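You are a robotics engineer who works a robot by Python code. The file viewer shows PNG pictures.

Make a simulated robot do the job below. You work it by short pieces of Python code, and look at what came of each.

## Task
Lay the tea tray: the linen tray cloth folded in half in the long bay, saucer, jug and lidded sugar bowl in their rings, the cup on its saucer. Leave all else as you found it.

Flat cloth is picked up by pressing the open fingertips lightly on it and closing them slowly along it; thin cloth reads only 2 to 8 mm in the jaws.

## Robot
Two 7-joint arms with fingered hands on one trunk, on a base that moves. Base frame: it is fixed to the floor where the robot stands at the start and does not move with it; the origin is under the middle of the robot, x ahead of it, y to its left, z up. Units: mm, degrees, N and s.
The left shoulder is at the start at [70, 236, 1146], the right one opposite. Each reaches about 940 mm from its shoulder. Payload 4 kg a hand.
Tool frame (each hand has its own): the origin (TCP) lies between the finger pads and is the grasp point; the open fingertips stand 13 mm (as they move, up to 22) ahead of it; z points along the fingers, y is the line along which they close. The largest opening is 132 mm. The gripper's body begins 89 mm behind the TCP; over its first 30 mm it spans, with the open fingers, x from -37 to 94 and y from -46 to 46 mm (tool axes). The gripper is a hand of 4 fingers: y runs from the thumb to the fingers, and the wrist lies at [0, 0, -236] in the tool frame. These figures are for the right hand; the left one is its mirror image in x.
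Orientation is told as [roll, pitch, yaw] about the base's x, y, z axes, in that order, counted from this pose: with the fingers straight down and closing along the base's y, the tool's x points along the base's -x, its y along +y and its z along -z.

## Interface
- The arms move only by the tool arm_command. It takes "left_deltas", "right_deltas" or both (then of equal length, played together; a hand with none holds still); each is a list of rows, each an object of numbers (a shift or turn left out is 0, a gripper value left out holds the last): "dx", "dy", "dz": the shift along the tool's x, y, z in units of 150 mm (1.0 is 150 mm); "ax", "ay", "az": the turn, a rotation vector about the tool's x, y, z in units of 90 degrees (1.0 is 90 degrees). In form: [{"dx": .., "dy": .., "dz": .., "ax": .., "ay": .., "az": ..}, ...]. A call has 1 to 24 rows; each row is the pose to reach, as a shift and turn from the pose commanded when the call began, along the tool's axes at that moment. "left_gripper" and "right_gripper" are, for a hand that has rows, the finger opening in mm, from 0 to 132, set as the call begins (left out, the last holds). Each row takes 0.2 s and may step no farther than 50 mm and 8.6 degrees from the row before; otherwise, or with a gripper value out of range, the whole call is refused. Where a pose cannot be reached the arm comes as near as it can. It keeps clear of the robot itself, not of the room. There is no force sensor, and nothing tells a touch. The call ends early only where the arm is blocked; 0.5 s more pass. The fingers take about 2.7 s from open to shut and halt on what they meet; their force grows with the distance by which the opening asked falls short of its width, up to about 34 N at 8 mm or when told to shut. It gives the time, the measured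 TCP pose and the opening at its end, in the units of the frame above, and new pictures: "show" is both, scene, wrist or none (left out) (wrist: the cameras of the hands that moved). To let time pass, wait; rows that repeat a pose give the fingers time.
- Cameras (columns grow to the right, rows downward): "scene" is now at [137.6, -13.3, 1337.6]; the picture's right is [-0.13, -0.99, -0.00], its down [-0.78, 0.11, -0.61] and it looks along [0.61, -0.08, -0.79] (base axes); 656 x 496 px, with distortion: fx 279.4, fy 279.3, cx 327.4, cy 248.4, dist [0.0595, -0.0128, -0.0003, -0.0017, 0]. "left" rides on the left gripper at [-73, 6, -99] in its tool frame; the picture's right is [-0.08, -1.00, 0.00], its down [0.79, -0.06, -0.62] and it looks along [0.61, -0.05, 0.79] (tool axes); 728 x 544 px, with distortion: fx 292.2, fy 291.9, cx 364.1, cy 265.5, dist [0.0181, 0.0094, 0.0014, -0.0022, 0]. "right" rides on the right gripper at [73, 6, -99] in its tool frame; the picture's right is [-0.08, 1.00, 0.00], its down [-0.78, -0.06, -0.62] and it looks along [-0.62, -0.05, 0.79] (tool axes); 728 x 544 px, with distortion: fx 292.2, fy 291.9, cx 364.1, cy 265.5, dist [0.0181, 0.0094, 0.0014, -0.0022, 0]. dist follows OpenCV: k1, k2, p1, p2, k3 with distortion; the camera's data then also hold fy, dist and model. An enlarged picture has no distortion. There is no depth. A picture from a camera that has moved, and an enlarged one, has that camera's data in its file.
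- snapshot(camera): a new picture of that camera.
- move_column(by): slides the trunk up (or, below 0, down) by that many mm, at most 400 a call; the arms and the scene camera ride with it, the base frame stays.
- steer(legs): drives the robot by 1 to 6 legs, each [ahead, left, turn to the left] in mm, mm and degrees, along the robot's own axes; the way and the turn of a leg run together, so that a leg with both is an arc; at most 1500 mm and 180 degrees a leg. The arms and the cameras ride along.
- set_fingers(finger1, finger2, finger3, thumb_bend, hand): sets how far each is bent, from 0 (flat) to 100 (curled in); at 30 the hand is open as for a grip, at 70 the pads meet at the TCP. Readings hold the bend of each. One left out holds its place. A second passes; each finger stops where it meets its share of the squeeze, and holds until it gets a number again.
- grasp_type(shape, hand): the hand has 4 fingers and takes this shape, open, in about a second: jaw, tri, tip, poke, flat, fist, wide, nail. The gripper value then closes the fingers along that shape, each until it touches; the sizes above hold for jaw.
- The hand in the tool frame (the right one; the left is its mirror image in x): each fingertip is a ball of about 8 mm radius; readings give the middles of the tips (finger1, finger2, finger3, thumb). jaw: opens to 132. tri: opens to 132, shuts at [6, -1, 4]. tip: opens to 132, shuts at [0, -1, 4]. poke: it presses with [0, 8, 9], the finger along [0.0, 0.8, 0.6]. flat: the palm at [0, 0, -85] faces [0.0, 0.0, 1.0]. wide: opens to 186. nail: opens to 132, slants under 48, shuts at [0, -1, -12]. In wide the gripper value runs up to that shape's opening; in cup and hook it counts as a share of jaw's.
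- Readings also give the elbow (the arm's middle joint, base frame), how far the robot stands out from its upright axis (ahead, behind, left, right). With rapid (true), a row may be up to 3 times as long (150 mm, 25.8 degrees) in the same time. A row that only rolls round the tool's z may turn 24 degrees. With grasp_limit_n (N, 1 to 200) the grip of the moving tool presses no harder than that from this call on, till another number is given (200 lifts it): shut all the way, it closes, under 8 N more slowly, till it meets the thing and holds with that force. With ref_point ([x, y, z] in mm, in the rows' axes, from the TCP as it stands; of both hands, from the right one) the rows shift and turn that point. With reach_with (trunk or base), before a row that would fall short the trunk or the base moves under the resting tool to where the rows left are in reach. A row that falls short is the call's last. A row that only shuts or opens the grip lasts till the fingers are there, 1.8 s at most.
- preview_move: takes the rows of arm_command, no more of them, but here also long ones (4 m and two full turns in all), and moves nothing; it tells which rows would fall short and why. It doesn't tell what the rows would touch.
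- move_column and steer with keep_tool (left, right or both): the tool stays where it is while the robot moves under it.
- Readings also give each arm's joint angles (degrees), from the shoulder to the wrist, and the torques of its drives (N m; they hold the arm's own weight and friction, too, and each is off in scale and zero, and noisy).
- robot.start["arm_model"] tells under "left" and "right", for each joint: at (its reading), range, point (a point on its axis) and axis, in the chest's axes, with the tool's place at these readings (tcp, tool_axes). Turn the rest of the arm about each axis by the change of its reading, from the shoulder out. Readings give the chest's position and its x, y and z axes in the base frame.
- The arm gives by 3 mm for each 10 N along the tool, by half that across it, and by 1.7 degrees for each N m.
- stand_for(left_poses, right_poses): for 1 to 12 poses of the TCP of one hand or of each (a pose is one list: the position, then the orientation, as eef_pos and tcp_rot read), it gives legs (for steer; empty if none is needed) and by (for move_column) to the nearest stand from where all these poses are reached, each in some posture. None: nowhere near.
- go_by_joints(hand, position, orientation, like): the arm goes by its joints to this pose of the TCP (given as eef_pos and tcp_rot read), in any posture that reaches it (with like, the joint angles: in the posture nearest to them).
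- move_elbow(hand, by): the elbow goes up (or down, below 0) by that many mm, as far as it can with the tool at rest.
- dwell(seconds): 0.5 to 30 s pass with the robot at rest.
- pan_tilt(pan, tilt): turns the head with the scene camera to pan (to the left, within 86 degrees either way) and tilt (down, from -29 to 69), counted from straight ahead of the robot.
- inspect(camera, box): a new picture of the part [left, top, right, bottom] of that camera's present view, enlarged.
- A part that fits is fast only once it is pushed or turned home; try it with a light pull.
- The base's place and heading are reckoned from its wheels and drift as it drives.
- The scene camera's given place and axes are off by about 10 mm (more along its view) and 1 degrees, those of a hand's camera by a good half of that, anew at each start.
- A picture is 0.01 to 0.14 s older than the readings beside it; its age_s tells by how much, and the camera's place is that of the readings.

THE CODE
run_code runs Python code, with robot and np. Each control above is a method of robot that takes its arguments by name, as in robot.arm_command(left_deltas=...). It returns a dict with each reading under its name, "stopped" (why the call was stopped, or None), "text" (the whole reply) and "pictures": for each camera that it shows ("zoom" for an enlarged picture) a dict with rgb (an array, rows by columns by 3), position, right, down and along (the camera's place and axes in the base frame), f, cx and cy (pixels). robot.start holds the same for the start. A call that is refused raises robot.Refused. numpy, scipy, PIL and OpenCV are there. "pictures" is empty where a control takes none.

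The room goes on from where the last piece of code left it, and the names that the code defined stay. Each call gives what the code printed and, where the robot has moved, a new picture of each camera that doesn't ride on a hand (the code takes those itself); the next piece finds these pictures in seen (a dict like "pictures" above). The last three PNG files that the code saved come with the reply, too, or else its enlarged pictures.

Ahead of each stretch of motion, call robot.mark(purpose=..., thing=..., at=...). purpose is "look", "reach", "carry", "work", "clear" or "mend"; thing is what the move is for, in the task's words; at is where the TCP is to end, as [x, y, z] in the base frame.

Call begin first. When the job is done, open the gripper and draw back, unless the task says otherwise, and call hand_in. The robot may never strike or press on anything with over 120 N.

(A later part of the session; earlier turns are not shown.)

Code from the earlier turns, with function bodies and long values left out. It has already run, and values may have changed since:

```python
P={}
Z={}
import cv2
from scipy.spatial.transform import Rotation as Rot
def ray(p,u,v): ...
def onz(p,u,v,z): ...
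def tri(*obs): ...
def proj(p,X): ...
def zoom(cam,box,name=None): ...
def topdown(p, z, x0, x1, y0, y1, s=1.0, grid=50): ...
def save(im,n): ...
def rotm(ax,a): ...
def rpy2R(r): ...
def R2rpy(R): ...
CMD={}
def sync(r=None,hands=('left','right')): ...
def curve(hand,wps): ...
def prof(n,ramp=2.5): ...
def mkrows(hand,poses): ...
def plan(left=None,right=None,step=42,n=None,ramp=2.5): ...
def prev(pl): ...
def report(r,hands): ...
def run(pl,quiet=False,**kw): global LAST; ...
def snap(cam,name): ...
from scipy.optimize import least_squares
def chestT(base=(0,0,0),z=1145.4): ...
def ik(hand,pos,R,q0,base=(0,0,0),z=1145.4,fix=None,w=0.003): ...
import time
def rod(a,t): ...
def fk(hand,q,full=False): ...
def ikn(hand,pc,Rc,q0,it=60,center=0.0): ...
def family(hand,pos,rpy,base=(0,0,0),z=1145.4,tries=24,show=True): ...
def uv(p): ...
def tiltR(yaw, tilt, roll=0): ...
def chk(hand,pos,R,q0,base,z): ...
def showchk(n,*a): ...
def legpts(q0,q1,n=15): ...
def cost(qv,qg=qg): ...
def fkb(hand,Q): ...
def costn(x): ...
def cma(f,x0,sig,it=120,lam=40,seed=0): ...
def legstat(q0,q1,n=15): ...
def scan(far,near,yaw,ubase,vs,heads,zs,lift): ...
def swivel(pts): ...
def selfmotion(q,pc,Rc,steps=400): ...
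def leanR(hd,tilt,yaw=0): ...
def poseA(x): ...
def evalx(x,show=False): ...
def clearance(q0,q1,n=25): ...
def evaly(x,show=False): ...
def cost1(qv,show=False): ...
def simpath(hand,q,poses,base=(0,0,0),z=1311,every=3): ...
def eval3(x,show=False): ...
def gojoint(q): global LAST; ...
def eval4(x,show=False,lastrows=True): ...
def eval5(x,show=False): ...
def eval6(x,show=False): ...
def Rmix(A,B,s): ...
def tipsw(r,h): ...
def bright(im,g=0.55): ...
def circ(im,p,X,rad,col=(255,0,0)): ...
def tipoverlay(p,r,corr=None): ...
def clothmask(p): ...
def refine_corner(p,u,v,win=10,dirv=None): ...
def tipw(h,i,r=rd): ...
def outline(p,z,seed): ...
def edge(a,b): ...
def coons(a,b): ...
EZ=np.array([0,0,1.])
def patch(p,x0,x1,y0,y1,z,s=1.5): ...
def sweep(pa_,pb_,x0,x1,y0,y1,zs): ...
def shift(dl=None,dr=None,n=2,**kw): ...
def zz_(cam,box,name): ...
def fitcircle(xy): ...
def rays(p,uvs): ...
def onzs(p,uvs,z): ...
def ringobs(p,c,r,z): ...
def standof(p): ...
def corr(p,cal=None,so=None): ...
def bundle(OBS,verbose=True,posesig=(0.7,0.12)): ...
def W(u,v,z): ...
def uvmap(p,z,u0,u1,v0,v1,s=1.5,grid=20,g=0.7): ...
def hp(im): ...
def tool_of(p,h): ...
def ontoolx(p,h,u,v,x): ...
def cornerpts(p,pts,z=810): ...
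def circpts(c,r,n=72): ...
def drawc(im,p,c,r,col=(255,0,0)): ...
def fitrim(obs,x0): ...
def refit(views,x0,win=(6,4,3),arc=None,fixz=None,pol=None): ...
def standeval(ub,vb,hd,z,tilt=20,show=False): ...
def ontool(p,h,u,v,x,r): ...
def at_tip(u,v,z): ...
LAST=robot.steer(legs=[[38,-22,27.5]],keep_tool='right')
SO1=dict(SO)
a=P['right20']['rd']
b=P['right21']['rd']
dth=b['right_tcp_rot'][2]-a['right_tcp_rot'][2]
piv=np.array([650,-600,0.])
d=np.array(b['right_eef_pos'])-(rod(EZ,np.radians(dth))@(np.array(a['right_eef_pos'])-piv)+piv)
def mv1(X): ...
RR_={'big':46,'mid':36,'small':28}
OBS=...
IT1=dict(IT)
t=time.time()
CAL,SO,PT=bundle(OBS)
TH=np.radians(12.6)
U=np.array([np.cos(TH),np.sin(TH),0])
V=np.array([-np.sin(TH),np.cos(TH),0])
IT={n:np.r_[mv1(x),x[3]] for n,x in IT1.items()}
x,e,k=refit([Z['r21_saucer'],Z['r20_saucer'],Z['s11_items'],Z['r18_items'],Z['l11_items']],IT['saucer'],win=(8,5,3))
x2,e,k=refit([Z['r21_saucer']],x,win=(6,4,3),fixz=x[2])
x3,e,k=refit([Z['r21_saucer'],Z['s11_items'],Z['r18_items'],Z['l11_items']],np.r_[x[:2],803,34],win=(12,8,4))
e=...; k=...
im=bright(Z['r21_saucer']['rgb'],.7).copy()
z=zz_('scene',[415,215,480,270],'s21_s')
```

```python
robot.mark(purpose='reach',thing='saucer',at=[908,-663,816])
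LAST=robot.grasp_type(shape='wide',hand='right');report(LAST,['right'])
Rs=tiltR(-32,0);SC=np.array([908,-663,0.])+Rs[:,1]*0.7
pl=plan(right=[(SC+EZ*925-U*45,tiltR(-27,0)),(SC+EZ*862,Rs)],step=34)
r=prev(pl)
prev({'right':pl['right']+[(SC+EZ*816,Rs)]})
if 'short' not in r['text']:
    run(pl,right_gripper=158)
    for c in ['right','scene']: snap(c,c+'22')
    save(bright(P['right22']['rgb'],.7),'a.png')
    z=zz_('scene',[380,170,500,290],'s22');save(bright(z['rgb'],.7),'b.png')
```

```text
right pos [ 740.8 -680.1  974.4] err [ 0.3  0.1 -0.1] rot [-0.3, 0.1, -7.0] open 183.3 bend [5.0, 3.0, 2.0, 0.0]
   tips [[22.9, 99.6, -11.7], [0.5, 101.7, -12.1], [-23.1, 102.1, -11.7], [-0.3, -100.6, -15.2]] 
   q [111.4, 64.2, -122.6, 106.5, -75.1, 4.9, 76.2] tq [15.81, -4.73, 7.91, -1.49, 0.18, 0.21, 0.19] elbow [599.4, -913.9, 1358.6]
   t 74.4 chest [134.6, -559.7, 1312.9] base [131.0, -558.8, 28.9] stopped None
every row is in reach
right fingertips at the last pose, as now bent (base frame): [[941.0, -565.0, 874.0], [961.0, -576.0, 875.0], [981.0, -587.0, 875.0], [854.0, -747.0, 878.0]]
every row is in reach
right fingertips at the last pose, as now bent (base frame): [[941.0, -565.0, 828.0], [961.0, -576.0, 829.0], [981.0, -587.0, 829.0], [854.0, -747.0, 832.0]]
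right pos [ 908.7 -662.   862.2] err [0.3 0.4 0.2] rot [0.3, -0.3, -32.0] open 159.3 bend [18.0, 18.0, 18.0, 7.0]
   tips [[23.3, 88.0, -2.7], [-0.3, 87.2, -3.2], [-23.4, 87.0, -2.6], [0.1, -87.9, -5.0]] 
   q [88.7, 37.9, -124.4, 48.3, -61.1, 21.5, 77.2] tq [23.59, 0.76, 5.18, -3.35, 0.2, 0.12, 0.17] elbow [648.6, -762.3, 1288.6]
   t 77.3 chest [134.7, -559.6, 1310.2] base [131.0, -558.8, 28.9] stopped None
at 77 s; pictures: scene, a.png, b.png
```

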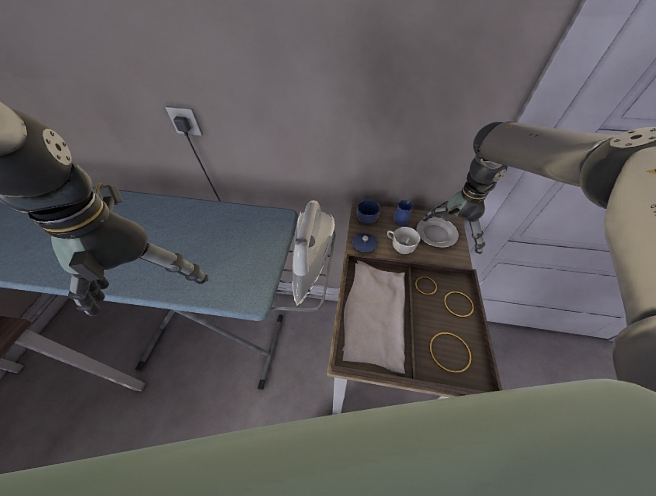

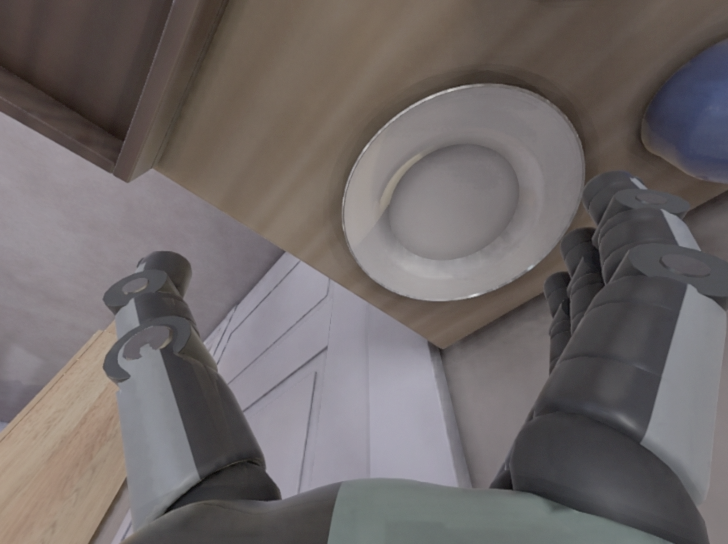

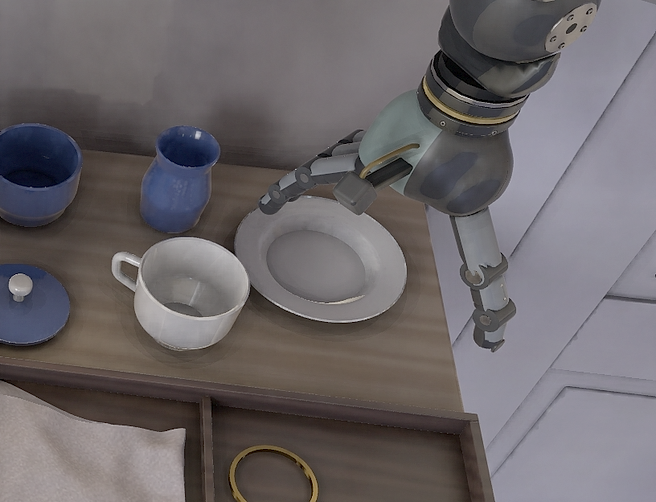

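```python
x,e,k=refit([P['right22']],IT['saucer'],win=(5,4,3),fixz=815.4);print(x,e)
x2,e,k=refit([P['right22'],Z['r21_saucer'],Z['s22']],IT['saucer'],win=(5,4,3));print(x2,e)
off=np.array(LAST['right_eef_pos'])-CMD['right'][0]
SC=np.r_[x[:2],0]+Rs[:,1]*0.7
tgt=SC+EZ*815-off
assert np.linalg.norm(x[:2]-[908,-663])<4
pl=plan(right=[(tgt,Rs)],step=16);run(pl)
snap('right','right23')
run({'right':[CMD['right']]*5},right_gripper=0,grasp_limit_n=15)
for c in ['right','scene']: snap(c,c+'24')
save(bright(np.hstack([P['right23']['rgb'],P['right24']['rgb']]),.7),'a.png')
z=zz_('scene',[380,170,500,290],'s24');save(bright(z['rgb'],.7),'b.png')
```

```text
[ 910.4 -656.6  815.4   65.6] 0.627236667354263
[ 924.2 -662.7  797.6   71.1] 0.26479161656954886
Traceback (most recent call last):
  File "code69", line 7, in <module>
    assert np.linalg.norm(x[:2]-[908,-663])<4
           ^^^^^^^^^^^^^^^^^^^^^^^^^^^^^^^^^^
AssertionError
at 77 s; pictures: none, as the robot has not moved
```

```python
ims=[]
for p in (P['right22'],Z['s22']):
    im=bright(p['rgb'],.7).copy();drawc(im,corr(p),IT['saucer'][:3],IT['saucer'][3]);drawc(im,corr(p),IT['jug'][:3],IT['jug'][3])
    for n in('tfr','tabfr'): cv2.circle(im,tuple(np.round(proj(corr(p),PT[n])[0]).astype(int)),3,(0,255,0),1)
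    ims.append(im)
save(ims[0],'a.png');save(ims[1],'b.png')
print(P['right22']['age_s'],P['right22']['position'],P['right22']['rd']['right_eef_pos'],IT['saucer'],standof(P['right22']))
```

```text
0.028 [ 846.2 -618.6  960.7] [908.7, -662.0, 862.2] [ 908.  -662.8  815.4   66.7] 2
at 77 s; pictures: a.png, b.png
```

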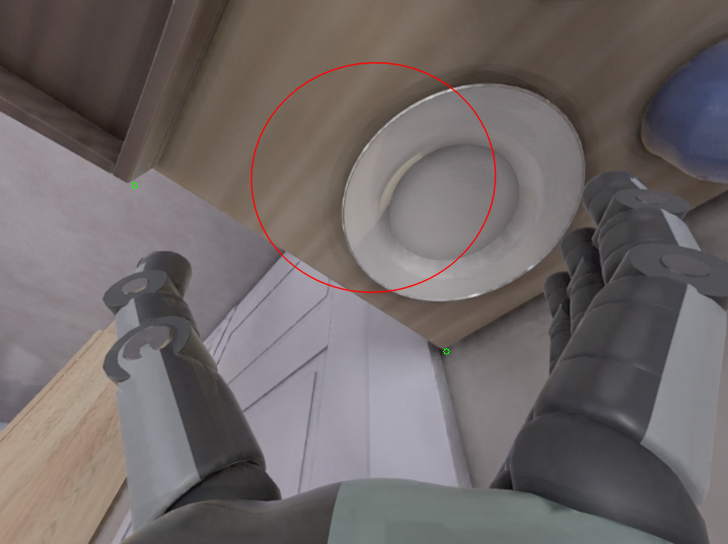

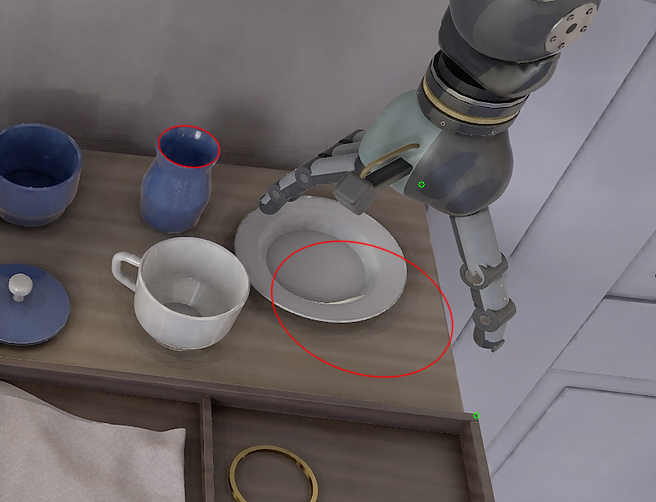

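```python
x,e=fitrim([(P['right22'],[(342,215),(400,112),(490,83),(560,112),(585,175),(530,270),(440,301),(370,277)]),(Z['s22'],[(234,245),(407,272),(335,322),(270,303)])],[945,-622,815,66]);print(x,e)
snap('right','right22b');print('still',np.abs(P['right22b']['rgb'].astype(float)-P['right22']['rgb']).mean())
zz_('right',[325,65,605,320],'r22')
x,e,k=refit([Z['r22'],Z['s22']],x,win=(5,4,3));print(x,e,uv(x));IT['saucer']=x
x1,e,k=refit([Z['r22']],x,win=(5,4,3),fixz=815.4);print(x1,e)
for n in ['cup','jug','bowl','lid']:
    y,e,k=refit([Z['s22']],IT[n],win=(4,3,2),fixz=IT[n][2]);print(n,y,round(e,2),y-IT[n],'dist to saucer',np.linalg.norm(y[:2]-x[:2]).round(),'dir',np.degrees(np.arctan2(*(uv(y)-uv(x))[::-1])).round())
print('table corner',uv(onz(corr(P['right22']),443,349,799)),'back edge',uv(onz(corr(P['right22']),550,291,799)))
save(np.hstack([uvmap(corr(Z['s22']),815,620,980,-960,-540,1.6),uvmap(corr(P['right22']),815,620,980,-960,-540,1.6)]),'a.png')
# wall: skirting and the line where the table's shadow meets the wall
for n,a,b in [('socket tl',(163,64),(166,107)),('socket br',(214,98),(203,137))]:
    X,e=tri((corr({**P['scene0'],'rd':robot.start}),*a),(corr(P['scene22']),*b));print(n,uv(X),X[2],e)
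```

```text
[ 941.5 -627.5  819.1   65.4] 2.1076848399096684
still 7.1139040952919625
[ 938.6 -627.6  823.1   63.8] 0.33295436221589114 [ 779.1 -817.2]
[ 943.8 -628.   815.4   67.2] 0.1445170463960215
cup [ 850.3 -536.8  860.7   38.6] 0.25 [ 0.   0.1 -0.  -0.2] dist to saucer 127.0 dir 122.0
jug [ 968.5 -505.7  874.8   23.7] 0.37 [-0.  -0.2  0.   0.2] dist to saucer 126.0 dir 64.0
bowl [ 939.7 -390.6  850.4   35.8] 0.06 [-0.2  0.5  0.   0.3] dist to saucer 237.0 dir 77.0
lid [ 822.3 -416.3  808.9   40.3] 0.03 [0.1 0.4 0.  0.1] dist to saucer 241.0 dir 106.0
table corner [ 896.9 -916.5] back edge [ 900.6 -813.5]
socket tl [918.6  61.4] 1090.7603800947622 [0.2, 0.2]
socket br [915.5 -22.6] 1007.0915586663577 [2.1, 2.1]
at 77 s; pictures: a.png
```

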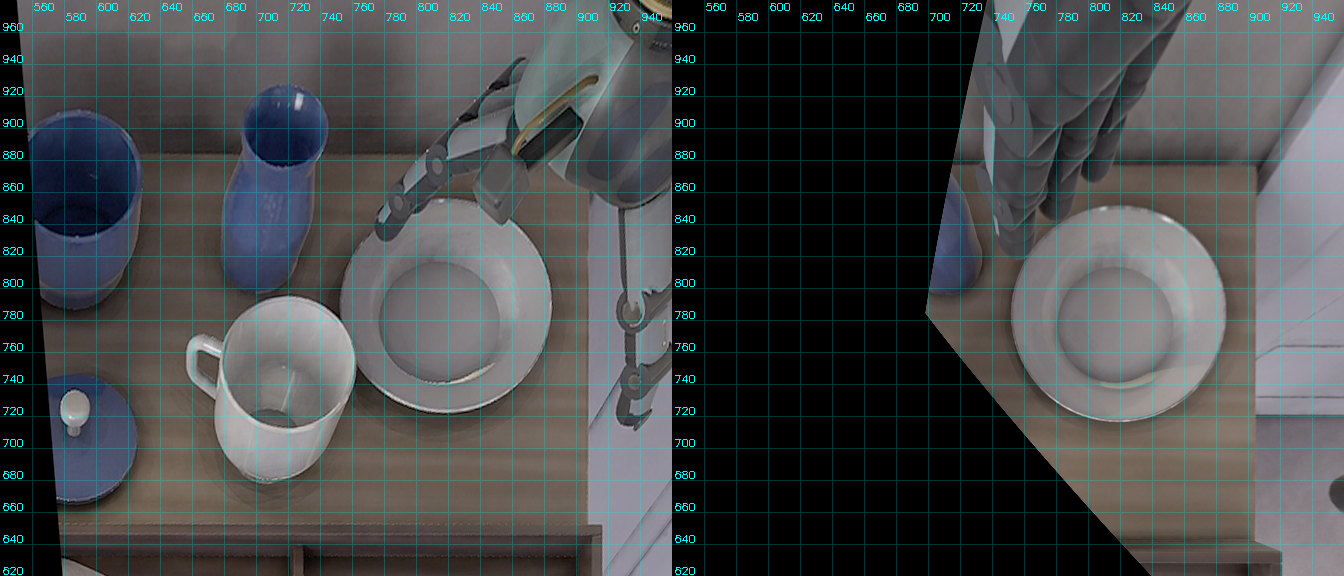

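```python
p=snap('right','right22c');print(p['position'],P['right22']['position'],p['along'],P['right22']['along'])
im=tipoverlay(p,LAST,corr)
drawc(im,corr(p),[943.8,-628,815.4],66.7)
def line3(im,p,A,B,col=(0,255,0)):
    cv2.polylines(im,[np.round(proj(p,np.linspace(A,B,20))*8).astype(np.int32)],False,col,1,cv2.LINE_AA,3)
line3(im,corr(p),PT['tfr'],PT['tfr']+(PT['tfl']-PT['tfr'])*0.3);line3(im,corr(p),PT['tfr'],PT['tfr']+(PT['tnr']-PT['tfr'])*0.3)
save(cv2.resize(im[0:380],None,fx=2,fy=2,interpolation=cv2.INTER_CUBIC),'a.png')
z=zz_('scene',[410,150,510,280],'s22h');save(tipoverlay(z,LAST,corr),'b.png')
```

```text
[ 846.2 -618.6  960.7] [ 846.2 -618.6  960.7] [ 0.5 -0.4 -0.8] [ 0.5 -0.4 -0.8]
at 77 s; pictures: a.png, b.png
```

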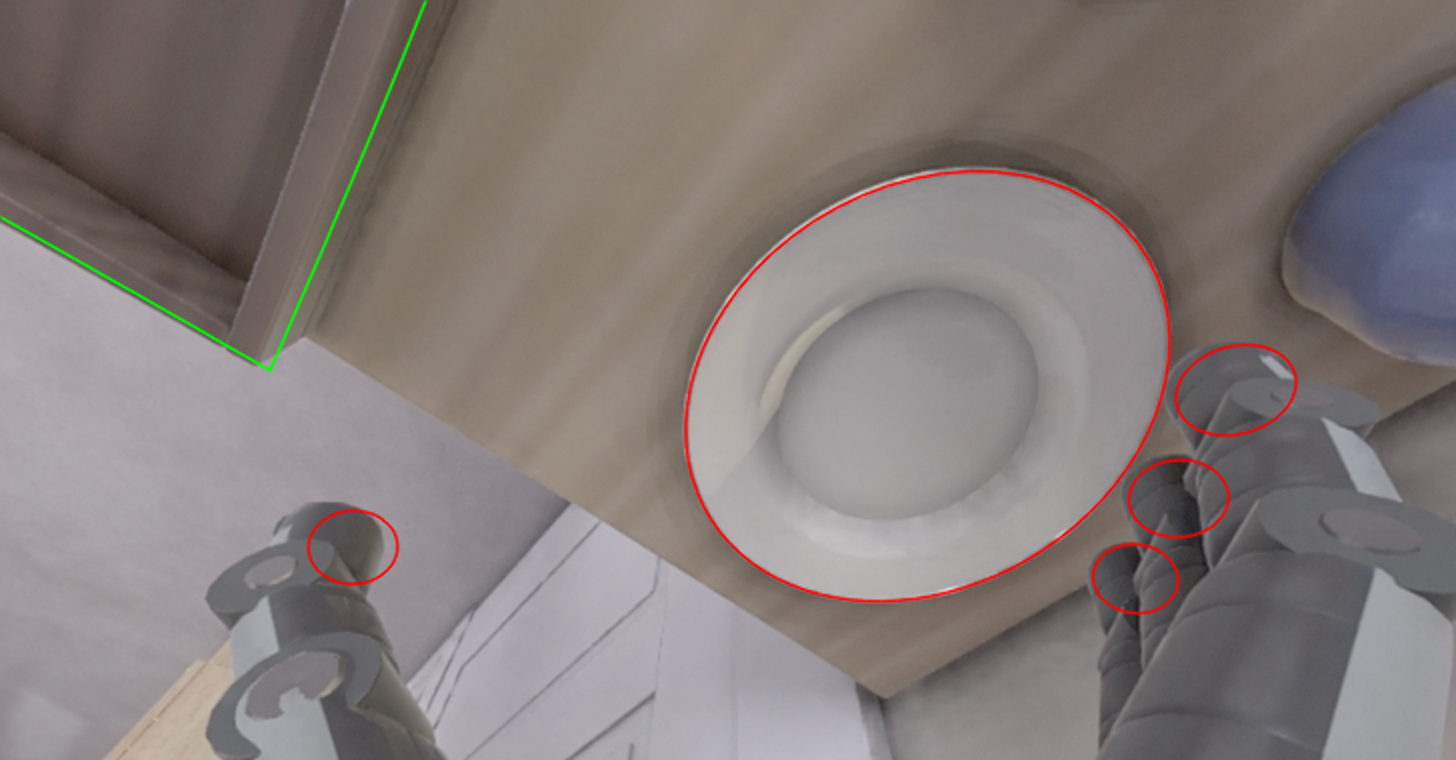

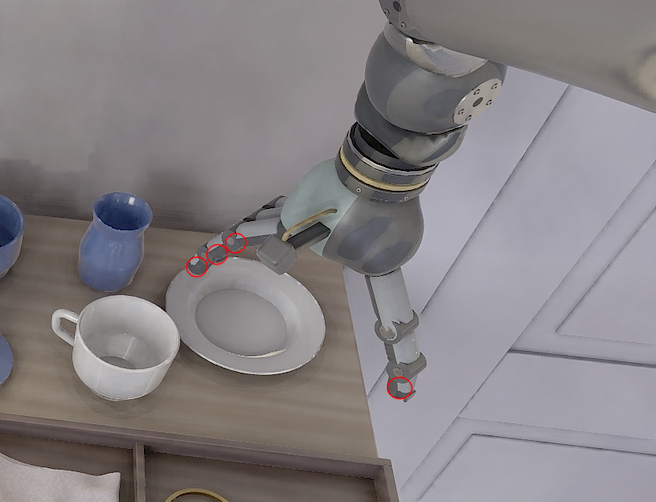

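```python
Rs=tiltR(-55,0);SC=np.array([944.3,-627.9,0.])+Rs[:,1]*0.7
sync(LAST,['right'])
pl=plan(right=[(SC+EZ*845,Rs),(SC+EZ*815,Rs)],step=22);r=prev(pl)
B2=LAST['robot x, y, heading'];qc=np.array(LAST['right_joint angles'])
for z in(1311,1285,1260):
    print(z)
    showchk('saucer','right',SC+EZ*815,Rs,qc,B2,z);showchk('ring','right',W(395.6,-815.3,823),tiltR(-35,0),qc,B2,z);showchk('ringhi','right',W(420,-815.3,890),tiltR(-35,0),qc,B2,z)
    showchk('cup hi','right',W(395.6,-815.3,925),tiltR(-50,0),qc,B2,z);showchk('bowl','right',W(832,-587,832),tiltR(28,20),qc,B2,z);showchk('jug','right',W(835,-705,838),tiltR(18,20),qc,B2,z)
```

```text
every row is in reach
right fingertips at the last pose, as now bent (base frame): [[1002.0, -558.0, 818.0], [1015.0, -577.0, 818.0], [1028.0, -596.0, 818.0], [871.0, -678.0, 821.0]]
1311
  saucer    err   65 margin   0 [  75.   18. -147.   14.  -34.   57.  121.] [ 629. -655. 1202.]
  ring      err    0 margin  17 [  71.   75. -109.  127.  -62.  -25.  110.] [ 560. -963. 1265.]
  ringhi    err    0 margin  13 [  92.   77. -117.  131.  -70.  -16.  116.] [ 561. -967. 1302.]
  cup hi    err    0 margin   5 [ 100.   80. -120.  139.  -75.  -13.  136.] [ 548. -980. 1313.]
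  bowl      err    0 margin  13 [  76.    4. -123.   15.  -45.   19.   30.] [ 599. -569. 1211.]
  jug       err    0 margin  33 [  77.   25. -105.   35.  -50.    1.   26.] [ 642. -680. 1230.]
1285
  saucer    err   28 margin   0 [  79.   19. -147.   16.  -44.   53.  112.] [ 635. -657. 1195.]
  ring      err    0 margin  14 [  78.   76. -112.  130.  -65.  -23.  113.] [ 558. -968. 1252.]
  ringhi    err    0 margin  10 [  99.   77. -120.  134.  -73.  -12.  118.] [ 558. -971. 1288.]
  cup hi    err    0 margin   3 [ 109.   80. -123.  141.  -79.   -9.  138.] [ 544. -984. 1298.]
  bowl      err    0 margin  20 [  78.    9. -109.   22.  -52.    7.   22.] [ 616. -589. 1206.]
  jug       err    0 margin  32 [  80.   27. -106.   41.  -52.    0.   29.] [ 647. -693. 1223.]
1260
  saucer    err    0 margin   1 [  82.   20. -146.   18.  -52.   50.  105.] [ 640. -660. 1188.]
  ring      err    0 margin  11 [  85.   78. -114.  133.  -69.  -20.  116.] [ 555. -972. 1240.]
  ringhi    err    0 margin   8 [ 107.   78. -122.  136.  -76.   -9.  120.] [ 554. -974. 1274.]
  cup hi    err    0 margin   1 [ 117.   81. -125.  143.  -82.   -4.  140.] [ 541. -987. 1283.]
  bowl      err    0 margin  28 [  81.   13. -108.   30.  -54.    5.   24.] [ 628. -608. 1201.]
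  jug       err    0 margin  30 [  83.   29. -107.   45.  -54.    0.   31.] [ 651. -702. 1216.]
at 77 s; pictures: scene
```

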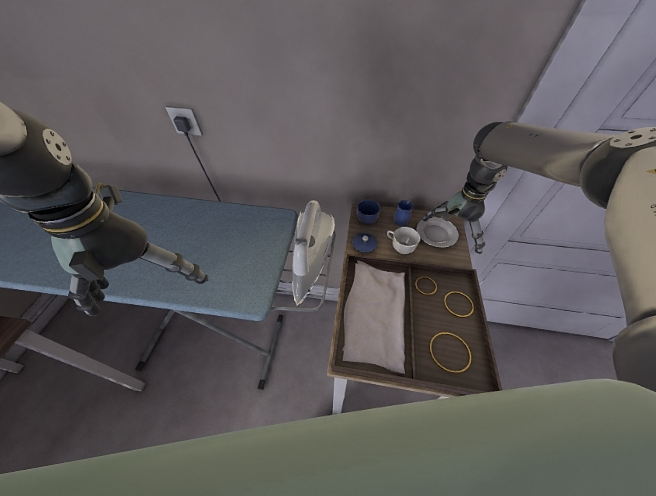

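```python
robot.mark(purpose='reach',thing='saucer',at=[944,-628,815])
pl=plan(right=[(SC+EZ*862,Rs)],step=30);r=prev(pl)
if 'short' not in r['text']:
    run(pl,right_gripper=154)
    for c in ['right','scene']: snap(c,c+'23')
    x,e,k=refit([P['right23']],[943.8,-628,815.4,66.7],win=(8,5,3),fixz=815.6);print(x,e)
    im=tipoverlay(P['right23'],LAST,corr);drawc(im,corr(P['right23']),x[:3],x[3]);save(im,'a.png')
    z=zz_('scene',[380,170,500,290],'s23');save(bright(z['rgb'],.7),'b.png')
```

```text
every row is in reach
right fingertips at the last pose, as now bent (base frame): [[1002.0, -558.0, 865.0], [1015.0, -577.0, 865.0], [1028.0, -596.0, 865.0], [872.0, -677.0, 868.0]]
right pos [ 943.9 -626.7  861.5] err [-1.   0.8 -0.5] rot [-0.2, 0.1, -55.1] open 152.8 bend [20.0, 20.0, 20.0, 14.0]
   tips [[23.2, 84.7, -2.5], [0.4, 84.8, -0.5], [-23.3, 84.3, -2.3], [-0.2, -86.8, -2.9]] 
   q [82.6, 20.3, -145.4, 21.0, -51.8, 48.0, 105.8] tq [25.45, 1.4, 0.99, -6.19, 0.27, 0.15, 0.16] elbow [642.2, -669.5, 1244.3]
   t 80.0 chest [134.3, -559.3, 1314.2] base [131.0, -558.8, 28.9] stopped None
[ 942.9 -627.4  815.6   67.1] 0.008036329753500703
at 80 s; pictures: scene, a.png, b.png
```

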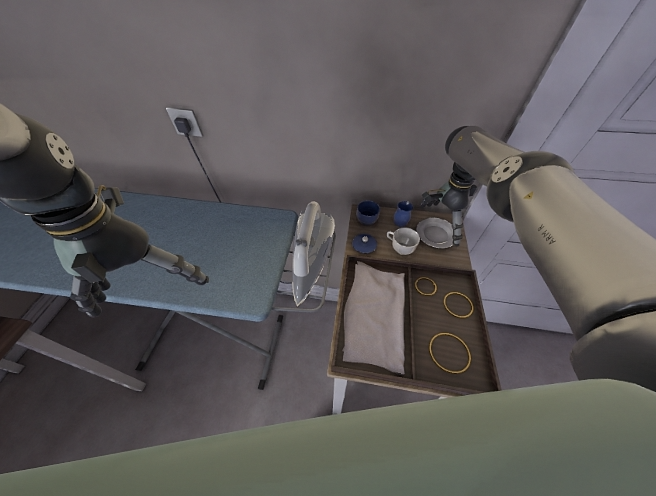

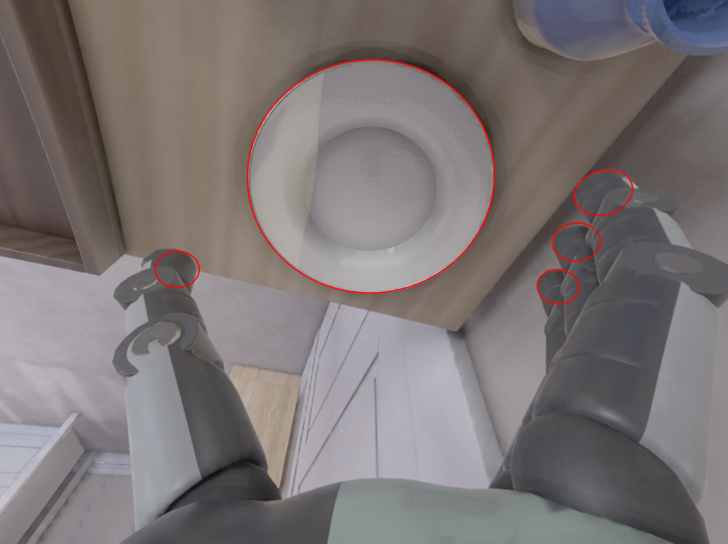

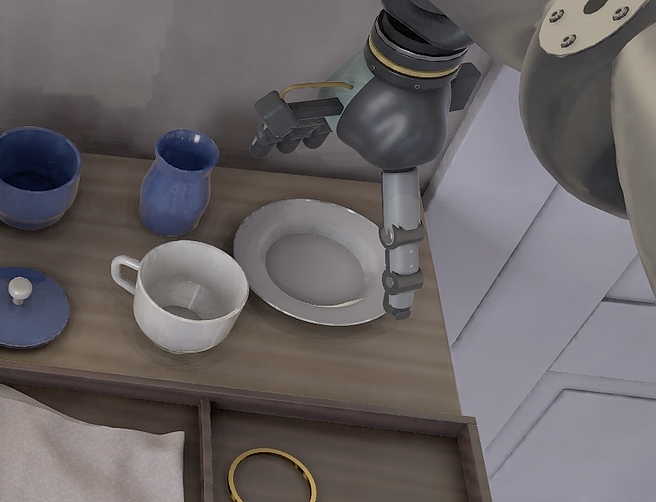

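```python
LAST=robot.move_column(by=-45);sync();report(LAST,['right'])
snap('right','right24')
x,e,k=refit([P['right24']],[942.9,-627.4,815.6,66.7],win=(8,5,3),fixz=815.6);print(x,e)
im=tipoverlay(P['right24'],LAST,corr);drawc(im,corr(P['right24']),x[:3],x[3]);save(im,'a.png')
print(tipsw(LAST,'right'))
```

```text
right pos [ 943.  -626.3  817.3] err [0. 0. 0.] rot [-0.2, 0.1, -55.1] open 152.8 bend [20.0, 20.0, 20.0, 14.0]
   tips [[23.2, 84.7, -2.5], [0.4, 84.8, -0.5], [-23.3, 84.3, -2.3], [-0.2, -86.8, -2.9]] 
   q [82.5, 20.2, -145.1, 20.6, -52.2, 47.9, 105.4] tq [24.92, 1.64, 1.39, -6.27, 0.09, 0.12, 0.08] elbow [641.0, -665.4, 1199.1]
   t 81.2 chest [134.7, -559.2, 1270.1] base [131.0, -558.8, 28.9] stopped None
[ 943.4 -628.8  815.6   66.9] 0.2155046838152819
[[ 999.2 -558.8  819.5]
 [1012.3 -577.5  817.5]
 [1025.5 -597.2  819.3]
 [ 871.9 -676.1  820.5]]
at 81 s; pictures: scene, a.png
```

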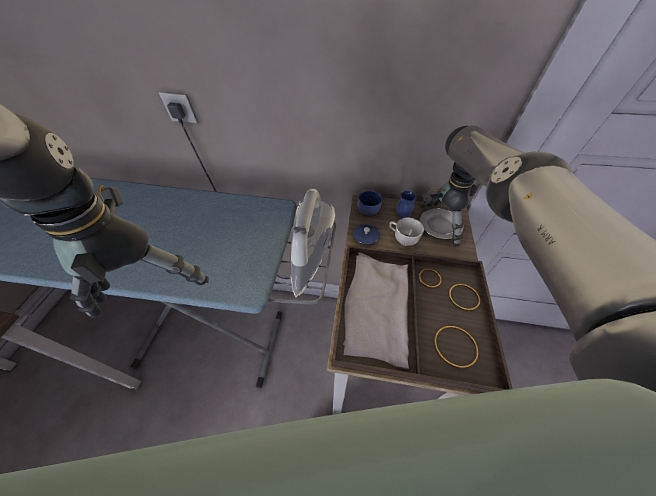

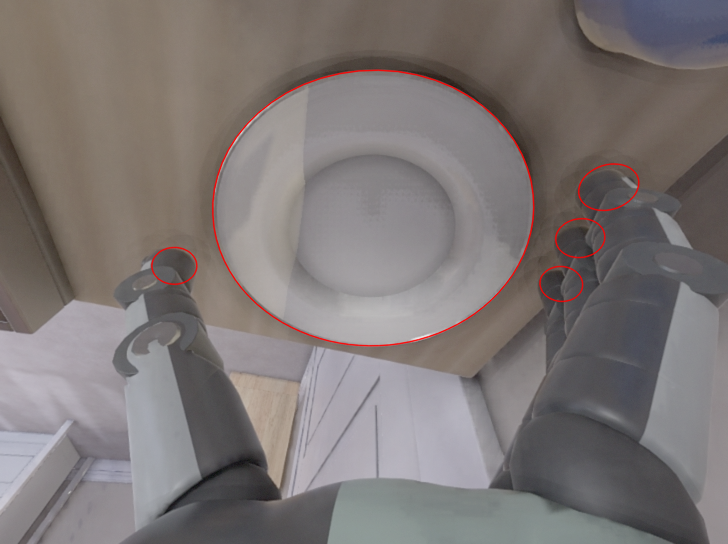

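```python
tgt=np.array([944,-628.2,814.8])
run({'right':[(tgt,CMD['right'][1])]*5},right_gripper=0,grasp_limit_n=15)
for c in ['right','scene']: snap(c,c+'25')
x,e,k=refit([P['right25']],[943.4,-628.8,815.6,66.7],win=(8,5,3),fixz=815.6);print(x,e)
im=tipoverlay(P['right25'],LAST,corr);drawc(im,corr(P['right25']),x[:3],x[3]);save(im,'a.png')
print(tipsw(LAST,'right'))
z=zz_('scene',[400,180,490,260],'s25');save(bright(z['rgb'],.7),'b.png')
```

```text
right pos [ 943.2 -628.   814.2] err [-0.8  0.2 -0.6] rot [-0.2, 0.1, -55.1] open 127.8 bend [33.0, 28.0, 34.0, 30.0]
   tips [[22.8, 68.3, 5.5], [-0.1, 76.1, 4.9], [-23.1, 67.2, 4.7], [-1.2, -77.2, 3.4]] 
   q [83.0, 20.7, -145.6, 22.1, -51.2, 47.7, 106.4] tq [24.95, 0.51, 0.99, -6.55, 0.13, 0.32, 0.15] elbow [643.8, -669.2, 1203.5]
   t 82.7 chest [135.4, -559.7, 1267.8] base [131.1, -558.8, 28.9] stopped None
[ 941.2 -629.4  815.6   67. ] 0.2373093383646096
[[ 986.1 -570.2  808.5]
 [1005.7 -584.5  809. ]
 [1011.5 -608.5  809.2]
 [ 880.6 -673.2  811.1]]
at 83 s; pictures: scene, a.png, b.png
```

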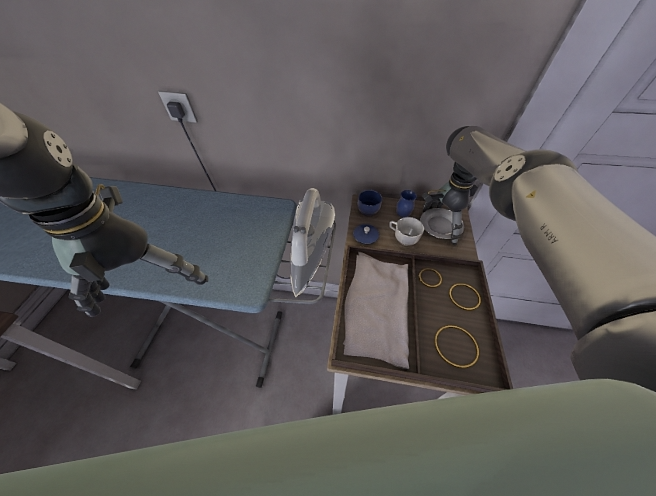

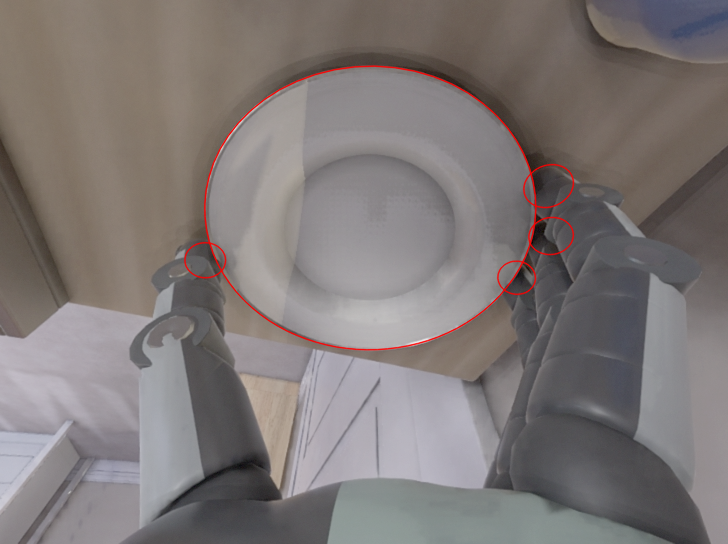

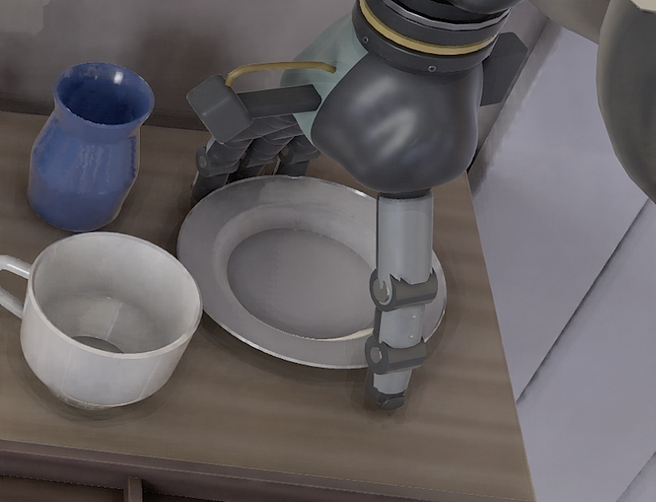

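```python
def intool(X,r=None):
    r=r or LAST;return rpy2R(r['right_tcp_rot']).T@(np.array(X[:3])-np.array(r['right_eef_pos']))
held=intool(x);print('saucer in tool',held)
Rp=tiltR(-35.5,0);BIG=PT['big'].copy()
goal=np.r_[BIG[:2],815.6+8.3]-Rp@held
robot.mark(purpose='carry',thing='saucer',at=[float(a) for a in goal])
p0=CMD['right'][0];R_=CMD['right'][1]
up=[(p0+EZ*a-V*b-U*c,R_) for a,b,c in((2,0,0),(8,1,1),(18,5,3))]
keep=CMD['right'];CMD['right']=up[-1]
rest=plan(right=[(W(745,-846,862),tiltR(-53,0)),(W(600,-845,874),tiltR(-45,0)),(goal+EZ*42+U*25,Rp),(goal+EZ*30,Rp)],step=30)['right'];CMD['right']=keep
pl={'right':up+rest[1:]};print(len(pl['right']))
cupc=IT['cup'][:2];print('least gap to cup',min(np.linalg.norm(p[:2]-cupc)-40-67 for p,R in pl['right']))
r=prev(pl)
if 'short' not in r['text']:
    run(pl)
    for c in ['right','scene']: snap(c,c+'26')
    z=zz_('scene',[395,280,525,400],'s26')
    c0_=np.array(LAST['right_eef_pos'])+rpy2R(LAST['right_tcp_rot'])@held
    x,e,k=refit([P['right26']],np.r_[c0_,66.9],win=(8,5,3),fixz=c0_[2]);print(x,e,intool(x),'ring',BIG)
    for p,n in((P['right26'],'a.png'),(z,'b.png')):
        im=bright(p['rgb'],.7).copy();drawc(im,corr(p),x[:3],66.7)
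        for m in RR_: drawc(im,corr(p),PT[m],RR_[m],(0,255,0))
        save(im,n)
```

```text
saucer in tool [ 0.  -2.5 -1.4]
18
least gap to cup 23.757265157392737
every row is in reach
right fingertips at the last pose, as now bent (base frame): [[587.0, -638.0, 847.0], [610.0, -646.0, 847.0], [623.0, -667.0, 847.0], [521.0, -771.0, 849.0]]
right pos [ 565.9 -706.5  850.2] err [ 0.6  0.9 -2.3] rot [0.0, 0.3, -35.5] open 126.6 bend [34.0, 31.0, 35.0, 31.0]
   tips [[22.9, 66.1, 6.0], [0.2, 72.5, 6.0], [-23.3, 65.2, 5.7], [0.2, -74.0, 4.7]] 
   q [97.8, 76.7, -123.9, 135.6, -69.4, -17.1, 119.5] tq [9.87, -1.4, 6.43, 1.68, 0.19, 0.24, 0.09] elbow [556.7, -970.8, 1265.1]
   t 87.3 chest [132.1, -559.7, 1269.1] base [131.0, -558.8, 28.9] stopped None
[ 563.9 -708.7  851.6   66. ] 0.3892621134584292 [ 0.3 -2.9 -1.4] ring [ 563.9 -709.3  811.7]
at 87 s; pictures: scene, a.png, b.png
```

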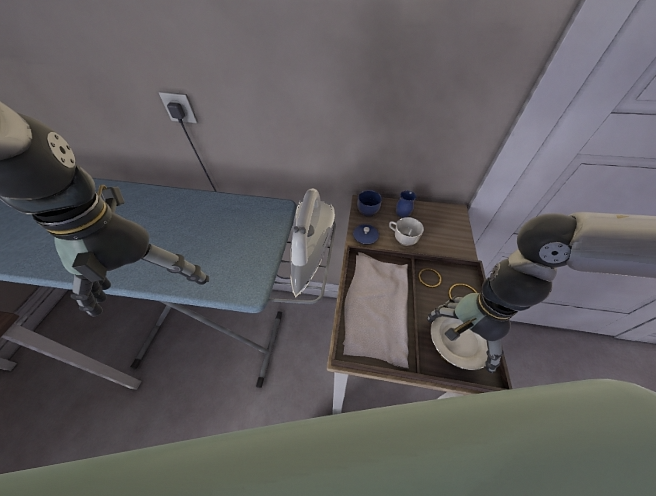

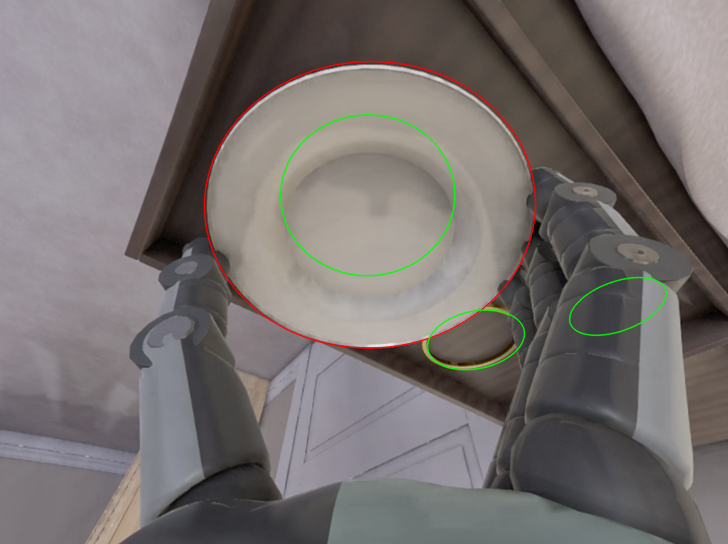

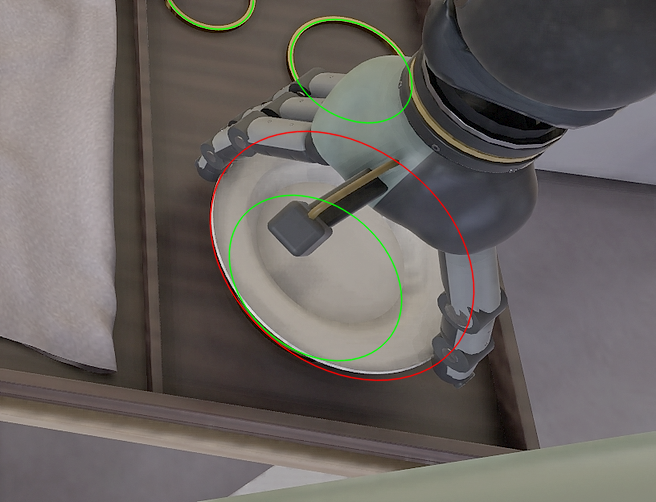

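```python
a=uvmap(corr(P['right26']),826.3,290,660,-930,-690,2.4,10);b=uvmap(corr(Z['s21']),826.3,290,660,-930,-690,2.4,10);c=uvmap(corr(P['right26']),820,290,660,-930,-690,2.4,10)
save(np.hstack([a,b,c]),'a.png')
o=ringobs(P['right26'],PT['mid'][:2],36,812);print('mid from hand',o[0]-PT['mid'][:2],o[1:3])
o=ringobs(Z['s26'],PT['mid'][:2],36,812);print('mid from scene',o[0]-PT['mid'][:2],o[1:3])
xs,e=fitrim([(Z['s26'],[(211,215),(222,270),(262,327),(320,364),(380,374),(425,364),(224,165)])],np.r_[x[:3],66.7]);print(xs,e)
for zz in(850,852,854):
    X=onzs(corr(Z['s26']),[(211,215),(222,270),(262,327),(320,364),(380,374),(425,364),(224,165)],zz)[:,:2]
    s=least_squares(lambda c:np.linalg.norm(X-c,axis=1)-66.7,x[:2]);print(zz,s.x,np.abs(s.fun).max())
```

```text
mid from hand [-3.9 -0.8] (np.float64(35.6218800472654), 21)
mid from scene [-0.5 -0.6] (np.float64(37.00762225322304), 24)
[ 243.7 -517.8 1468.4    0.3] 0.003997540465646503
850 [ 566.8 -708.5] 0.7936844426309619
852 [ 566.  -708.1] 0.8280457947858793
854 [ 565.2 -707.6] 0.8614810501592558
at 87 s; pictures: a.png
```

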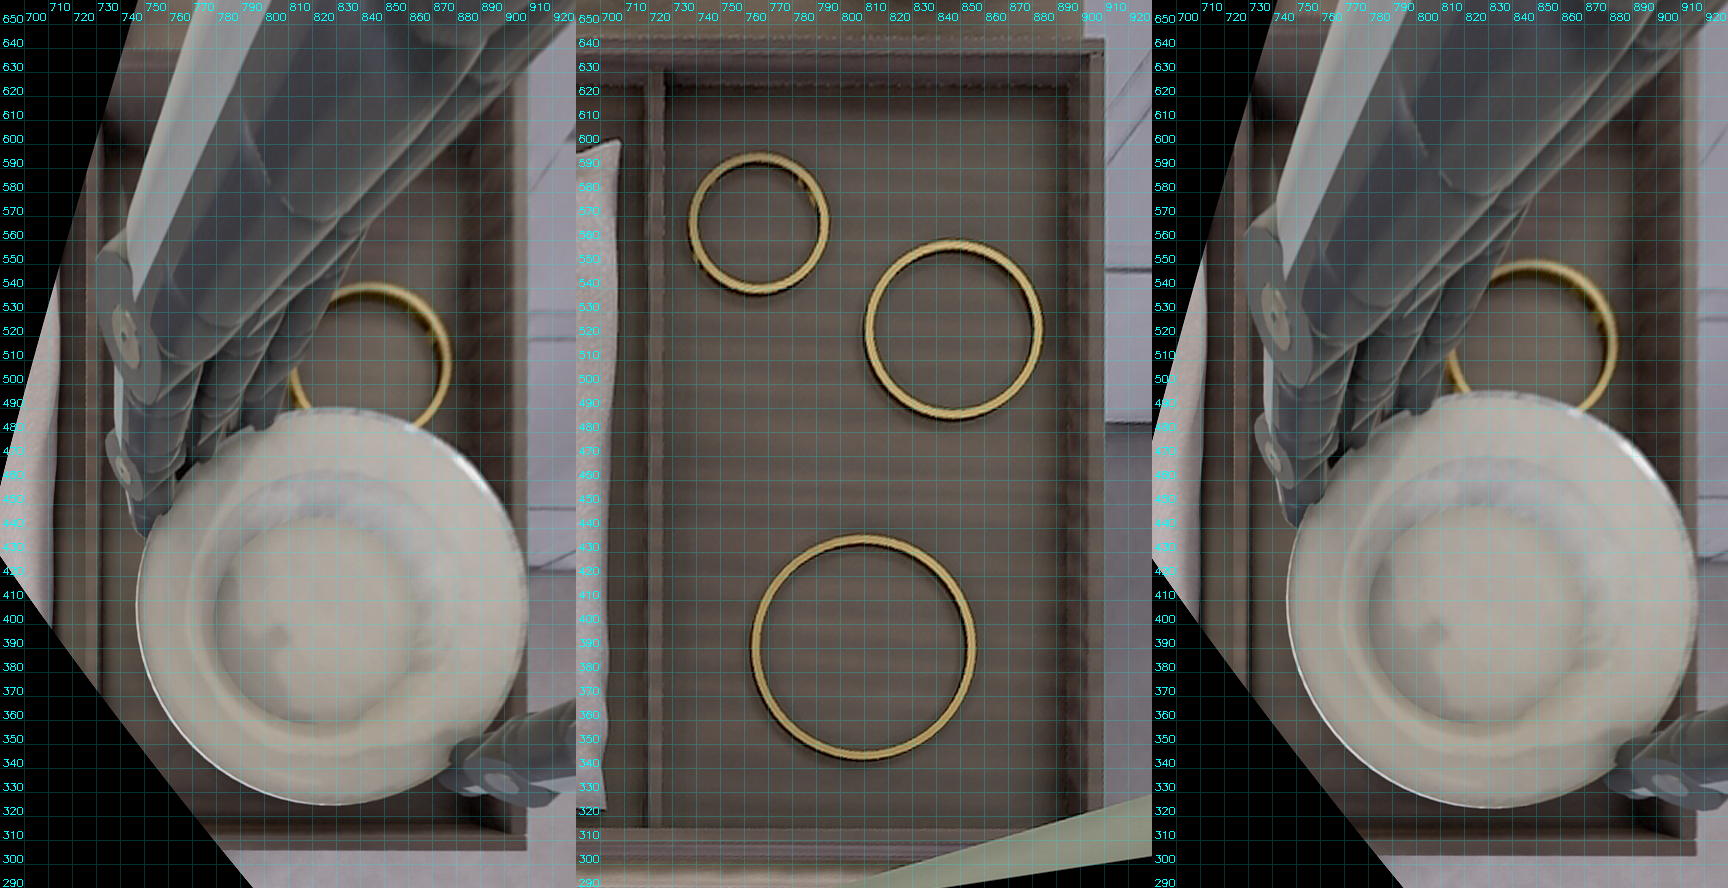

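```python
p0,R_=CMD['right'];d=np.array([-2.6,-1.2,0])
run({'right':[(p0+d*a-EZ*b,R_) for a,b in((.6,5),(1,13),(1,20),(1,24.5),(1,27),(1,28.2))]})
for c in ['right','scene']: snap(c,c+'27')
z=zz_('scene',[395,280,525,400],'s27')
c0_=np.array(LAST['right_eef_pos'])+rpy2R(LAST['right_tcp_rot'])@held
x,e,k=refit([P['right27']],np.r_[c0_,66.9],win=(8,5,3),fixz=c0_[2]);print(x,e,intool(x),'ring',BIG)
for p,n in((P['right27'],'a.png'),(z,'b.png')):
    im=bright(p['rgb'],.7).copy();drawc(im,corr(p),np.r_[BIG[:2],823.9],66.7);save(im,n)
```

```text
right pos [ 563.  -709.5  829.5] err [ 0.3 -0.9  5.2] rot [-1.1, -0.2, -35.5] open 106.2 bend [42.0, 37.0, 42.0, 37.0]
   tips [[22.9, 54.4, 6.3], [-0.2, 62.8, 7.0], [-22.7, 52.8, 6.9], [-0.1, -59.9, 6.8]] 
   q [93.9, 73.8, -124.9, 132.9, -66.6, -19.4, 119.2] tq [8.11, -0.38, 4.32, 1.05, 0.95, -0.17, 0.07] elbow [569.8, -959.9, 1261.4]
   t 89.0 chest [132.0, -559.5, 1269.4] base [131.0, -558.8, 28.9] stopped None
[ 558.  -707.6  830.9   65.4] 0.7262598293818929 [ 5.1 -1.4 -1.4] ring [ 563.9 -709.3  811.7]
at 89 s; pictures: scene, a.png, b.png
```

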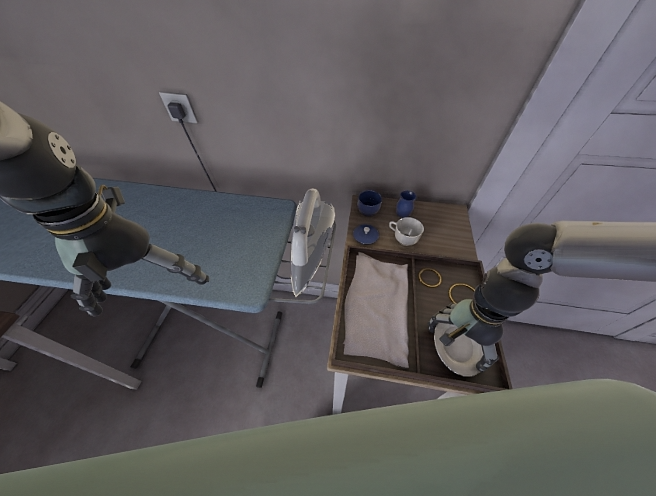

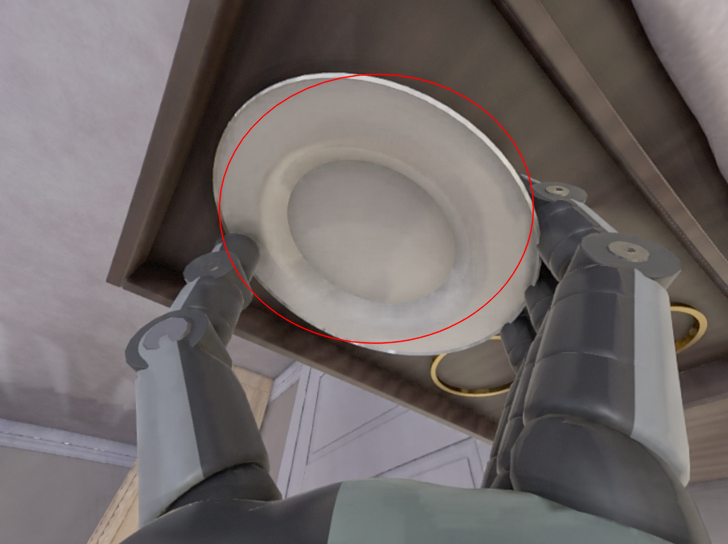

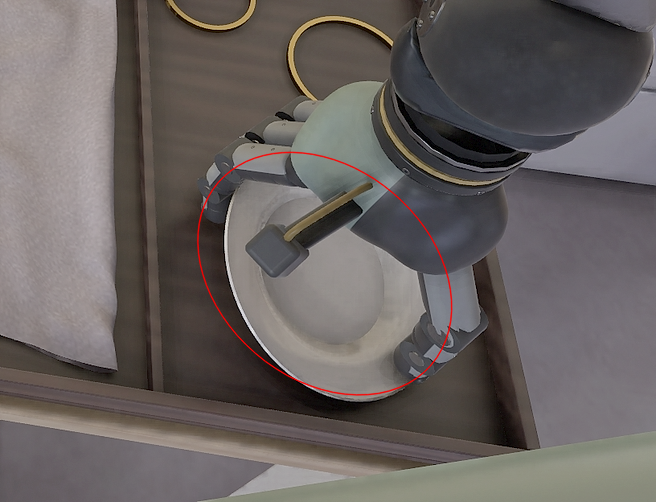

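```python
def circ3(x,r,n=360):
    R=Rot.from_rotvec(np.radians([x[3],x[4],0])).as_matrix();t=np.linspace(0,2*np.pi,n,endpoint=False)
    return x[:3]+r*(np.outer(np.cos(t),R[:,0])+np.outer(np.sin(t),R[:,1])),R
def fit3(obs,x0,r):
    def f(x):
        out=[]
        for p,pts in obs:
            q=corr(p);C=proj(q,circ3(x,r,720)[0]);sc=np.linalg.norm(x[:3]-q['position'])/q['f']
            for a in pts:
                i=np.linalg.norm(C-a,axis=1).argmin();t=C[(i+1)%720]-C[i-1];t/=np.linalg.norm(t);out.append(sc*((a[0]-C[i][0])*t[1]-(a[1]-C[i][1])*t[0]))
        return np.array(out)
    s=least_squares(f,np.array(x0,float),diff_step=None,x_scale=1);return s.x,np.abs(s.fun).max()
hp_=[(213,170),(228,120),(270,86),(330,73),(400,86),(470,126),(515,172),(540,250),(480,341),(420,355),(350,343),(290,313),(220,220)]
x3,e=fit3([(P['right27'],hp_)],[560,-712,832,15,-10],66.7);C,R3=circ3(x3,66.7);print(x3,e,'tilt',np.degrees(np.arccos(R3[2,2])),'low',C[C[:,2].argmin()],'high',C[C[:,2].argmax()])
foot=x3[:3]-R3[:,2]*16.6;F=circ3(np.r_[foot,x3[3:]],40)[0];print('foot centre',foot,'lowest',F[F[:,2].argmin()],'its distance from ring centre',np.linalg.norm(F[F[:,2].argmin()][:2]-BIG[:2]+[3,0.6]))
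print(tipsw(LAST,'right'))
for p,n in((P['right27'],'a.png'),(Z['s27'],'b.png')):
    im=bright(p['rgb'],.6).copy();cv2.polylines(im,[np.round(proj(corr(p),C)*8).astype(np.int32)],True,(255,0,0),1,cv2.LINE_AA,3);drawc(im,corr(p),BIG,46,(0,255,0));save(im,n)
```

```text
[ 557.4 -714.5  833.7   17.3   -7.6] 0.6286295151285187 tilt 18.911826574410323 low [ 531.8 -772.1  812. ] high [ 583.1 -656.8  855.3]
foot centre [ 559.6 -709.6  818. ] lowest [ 544.2 -744.1  805. ] its distance from ring centre 38.026985773158216
[[ 575.9 -652.   822.1]
 [ 599.6 -658.6  821.3]
 [ 612.1 -679.8  821.7]
 [ 528.2 -758.4  823.9]]
at 89 s; pictures: a.png, b.png
```

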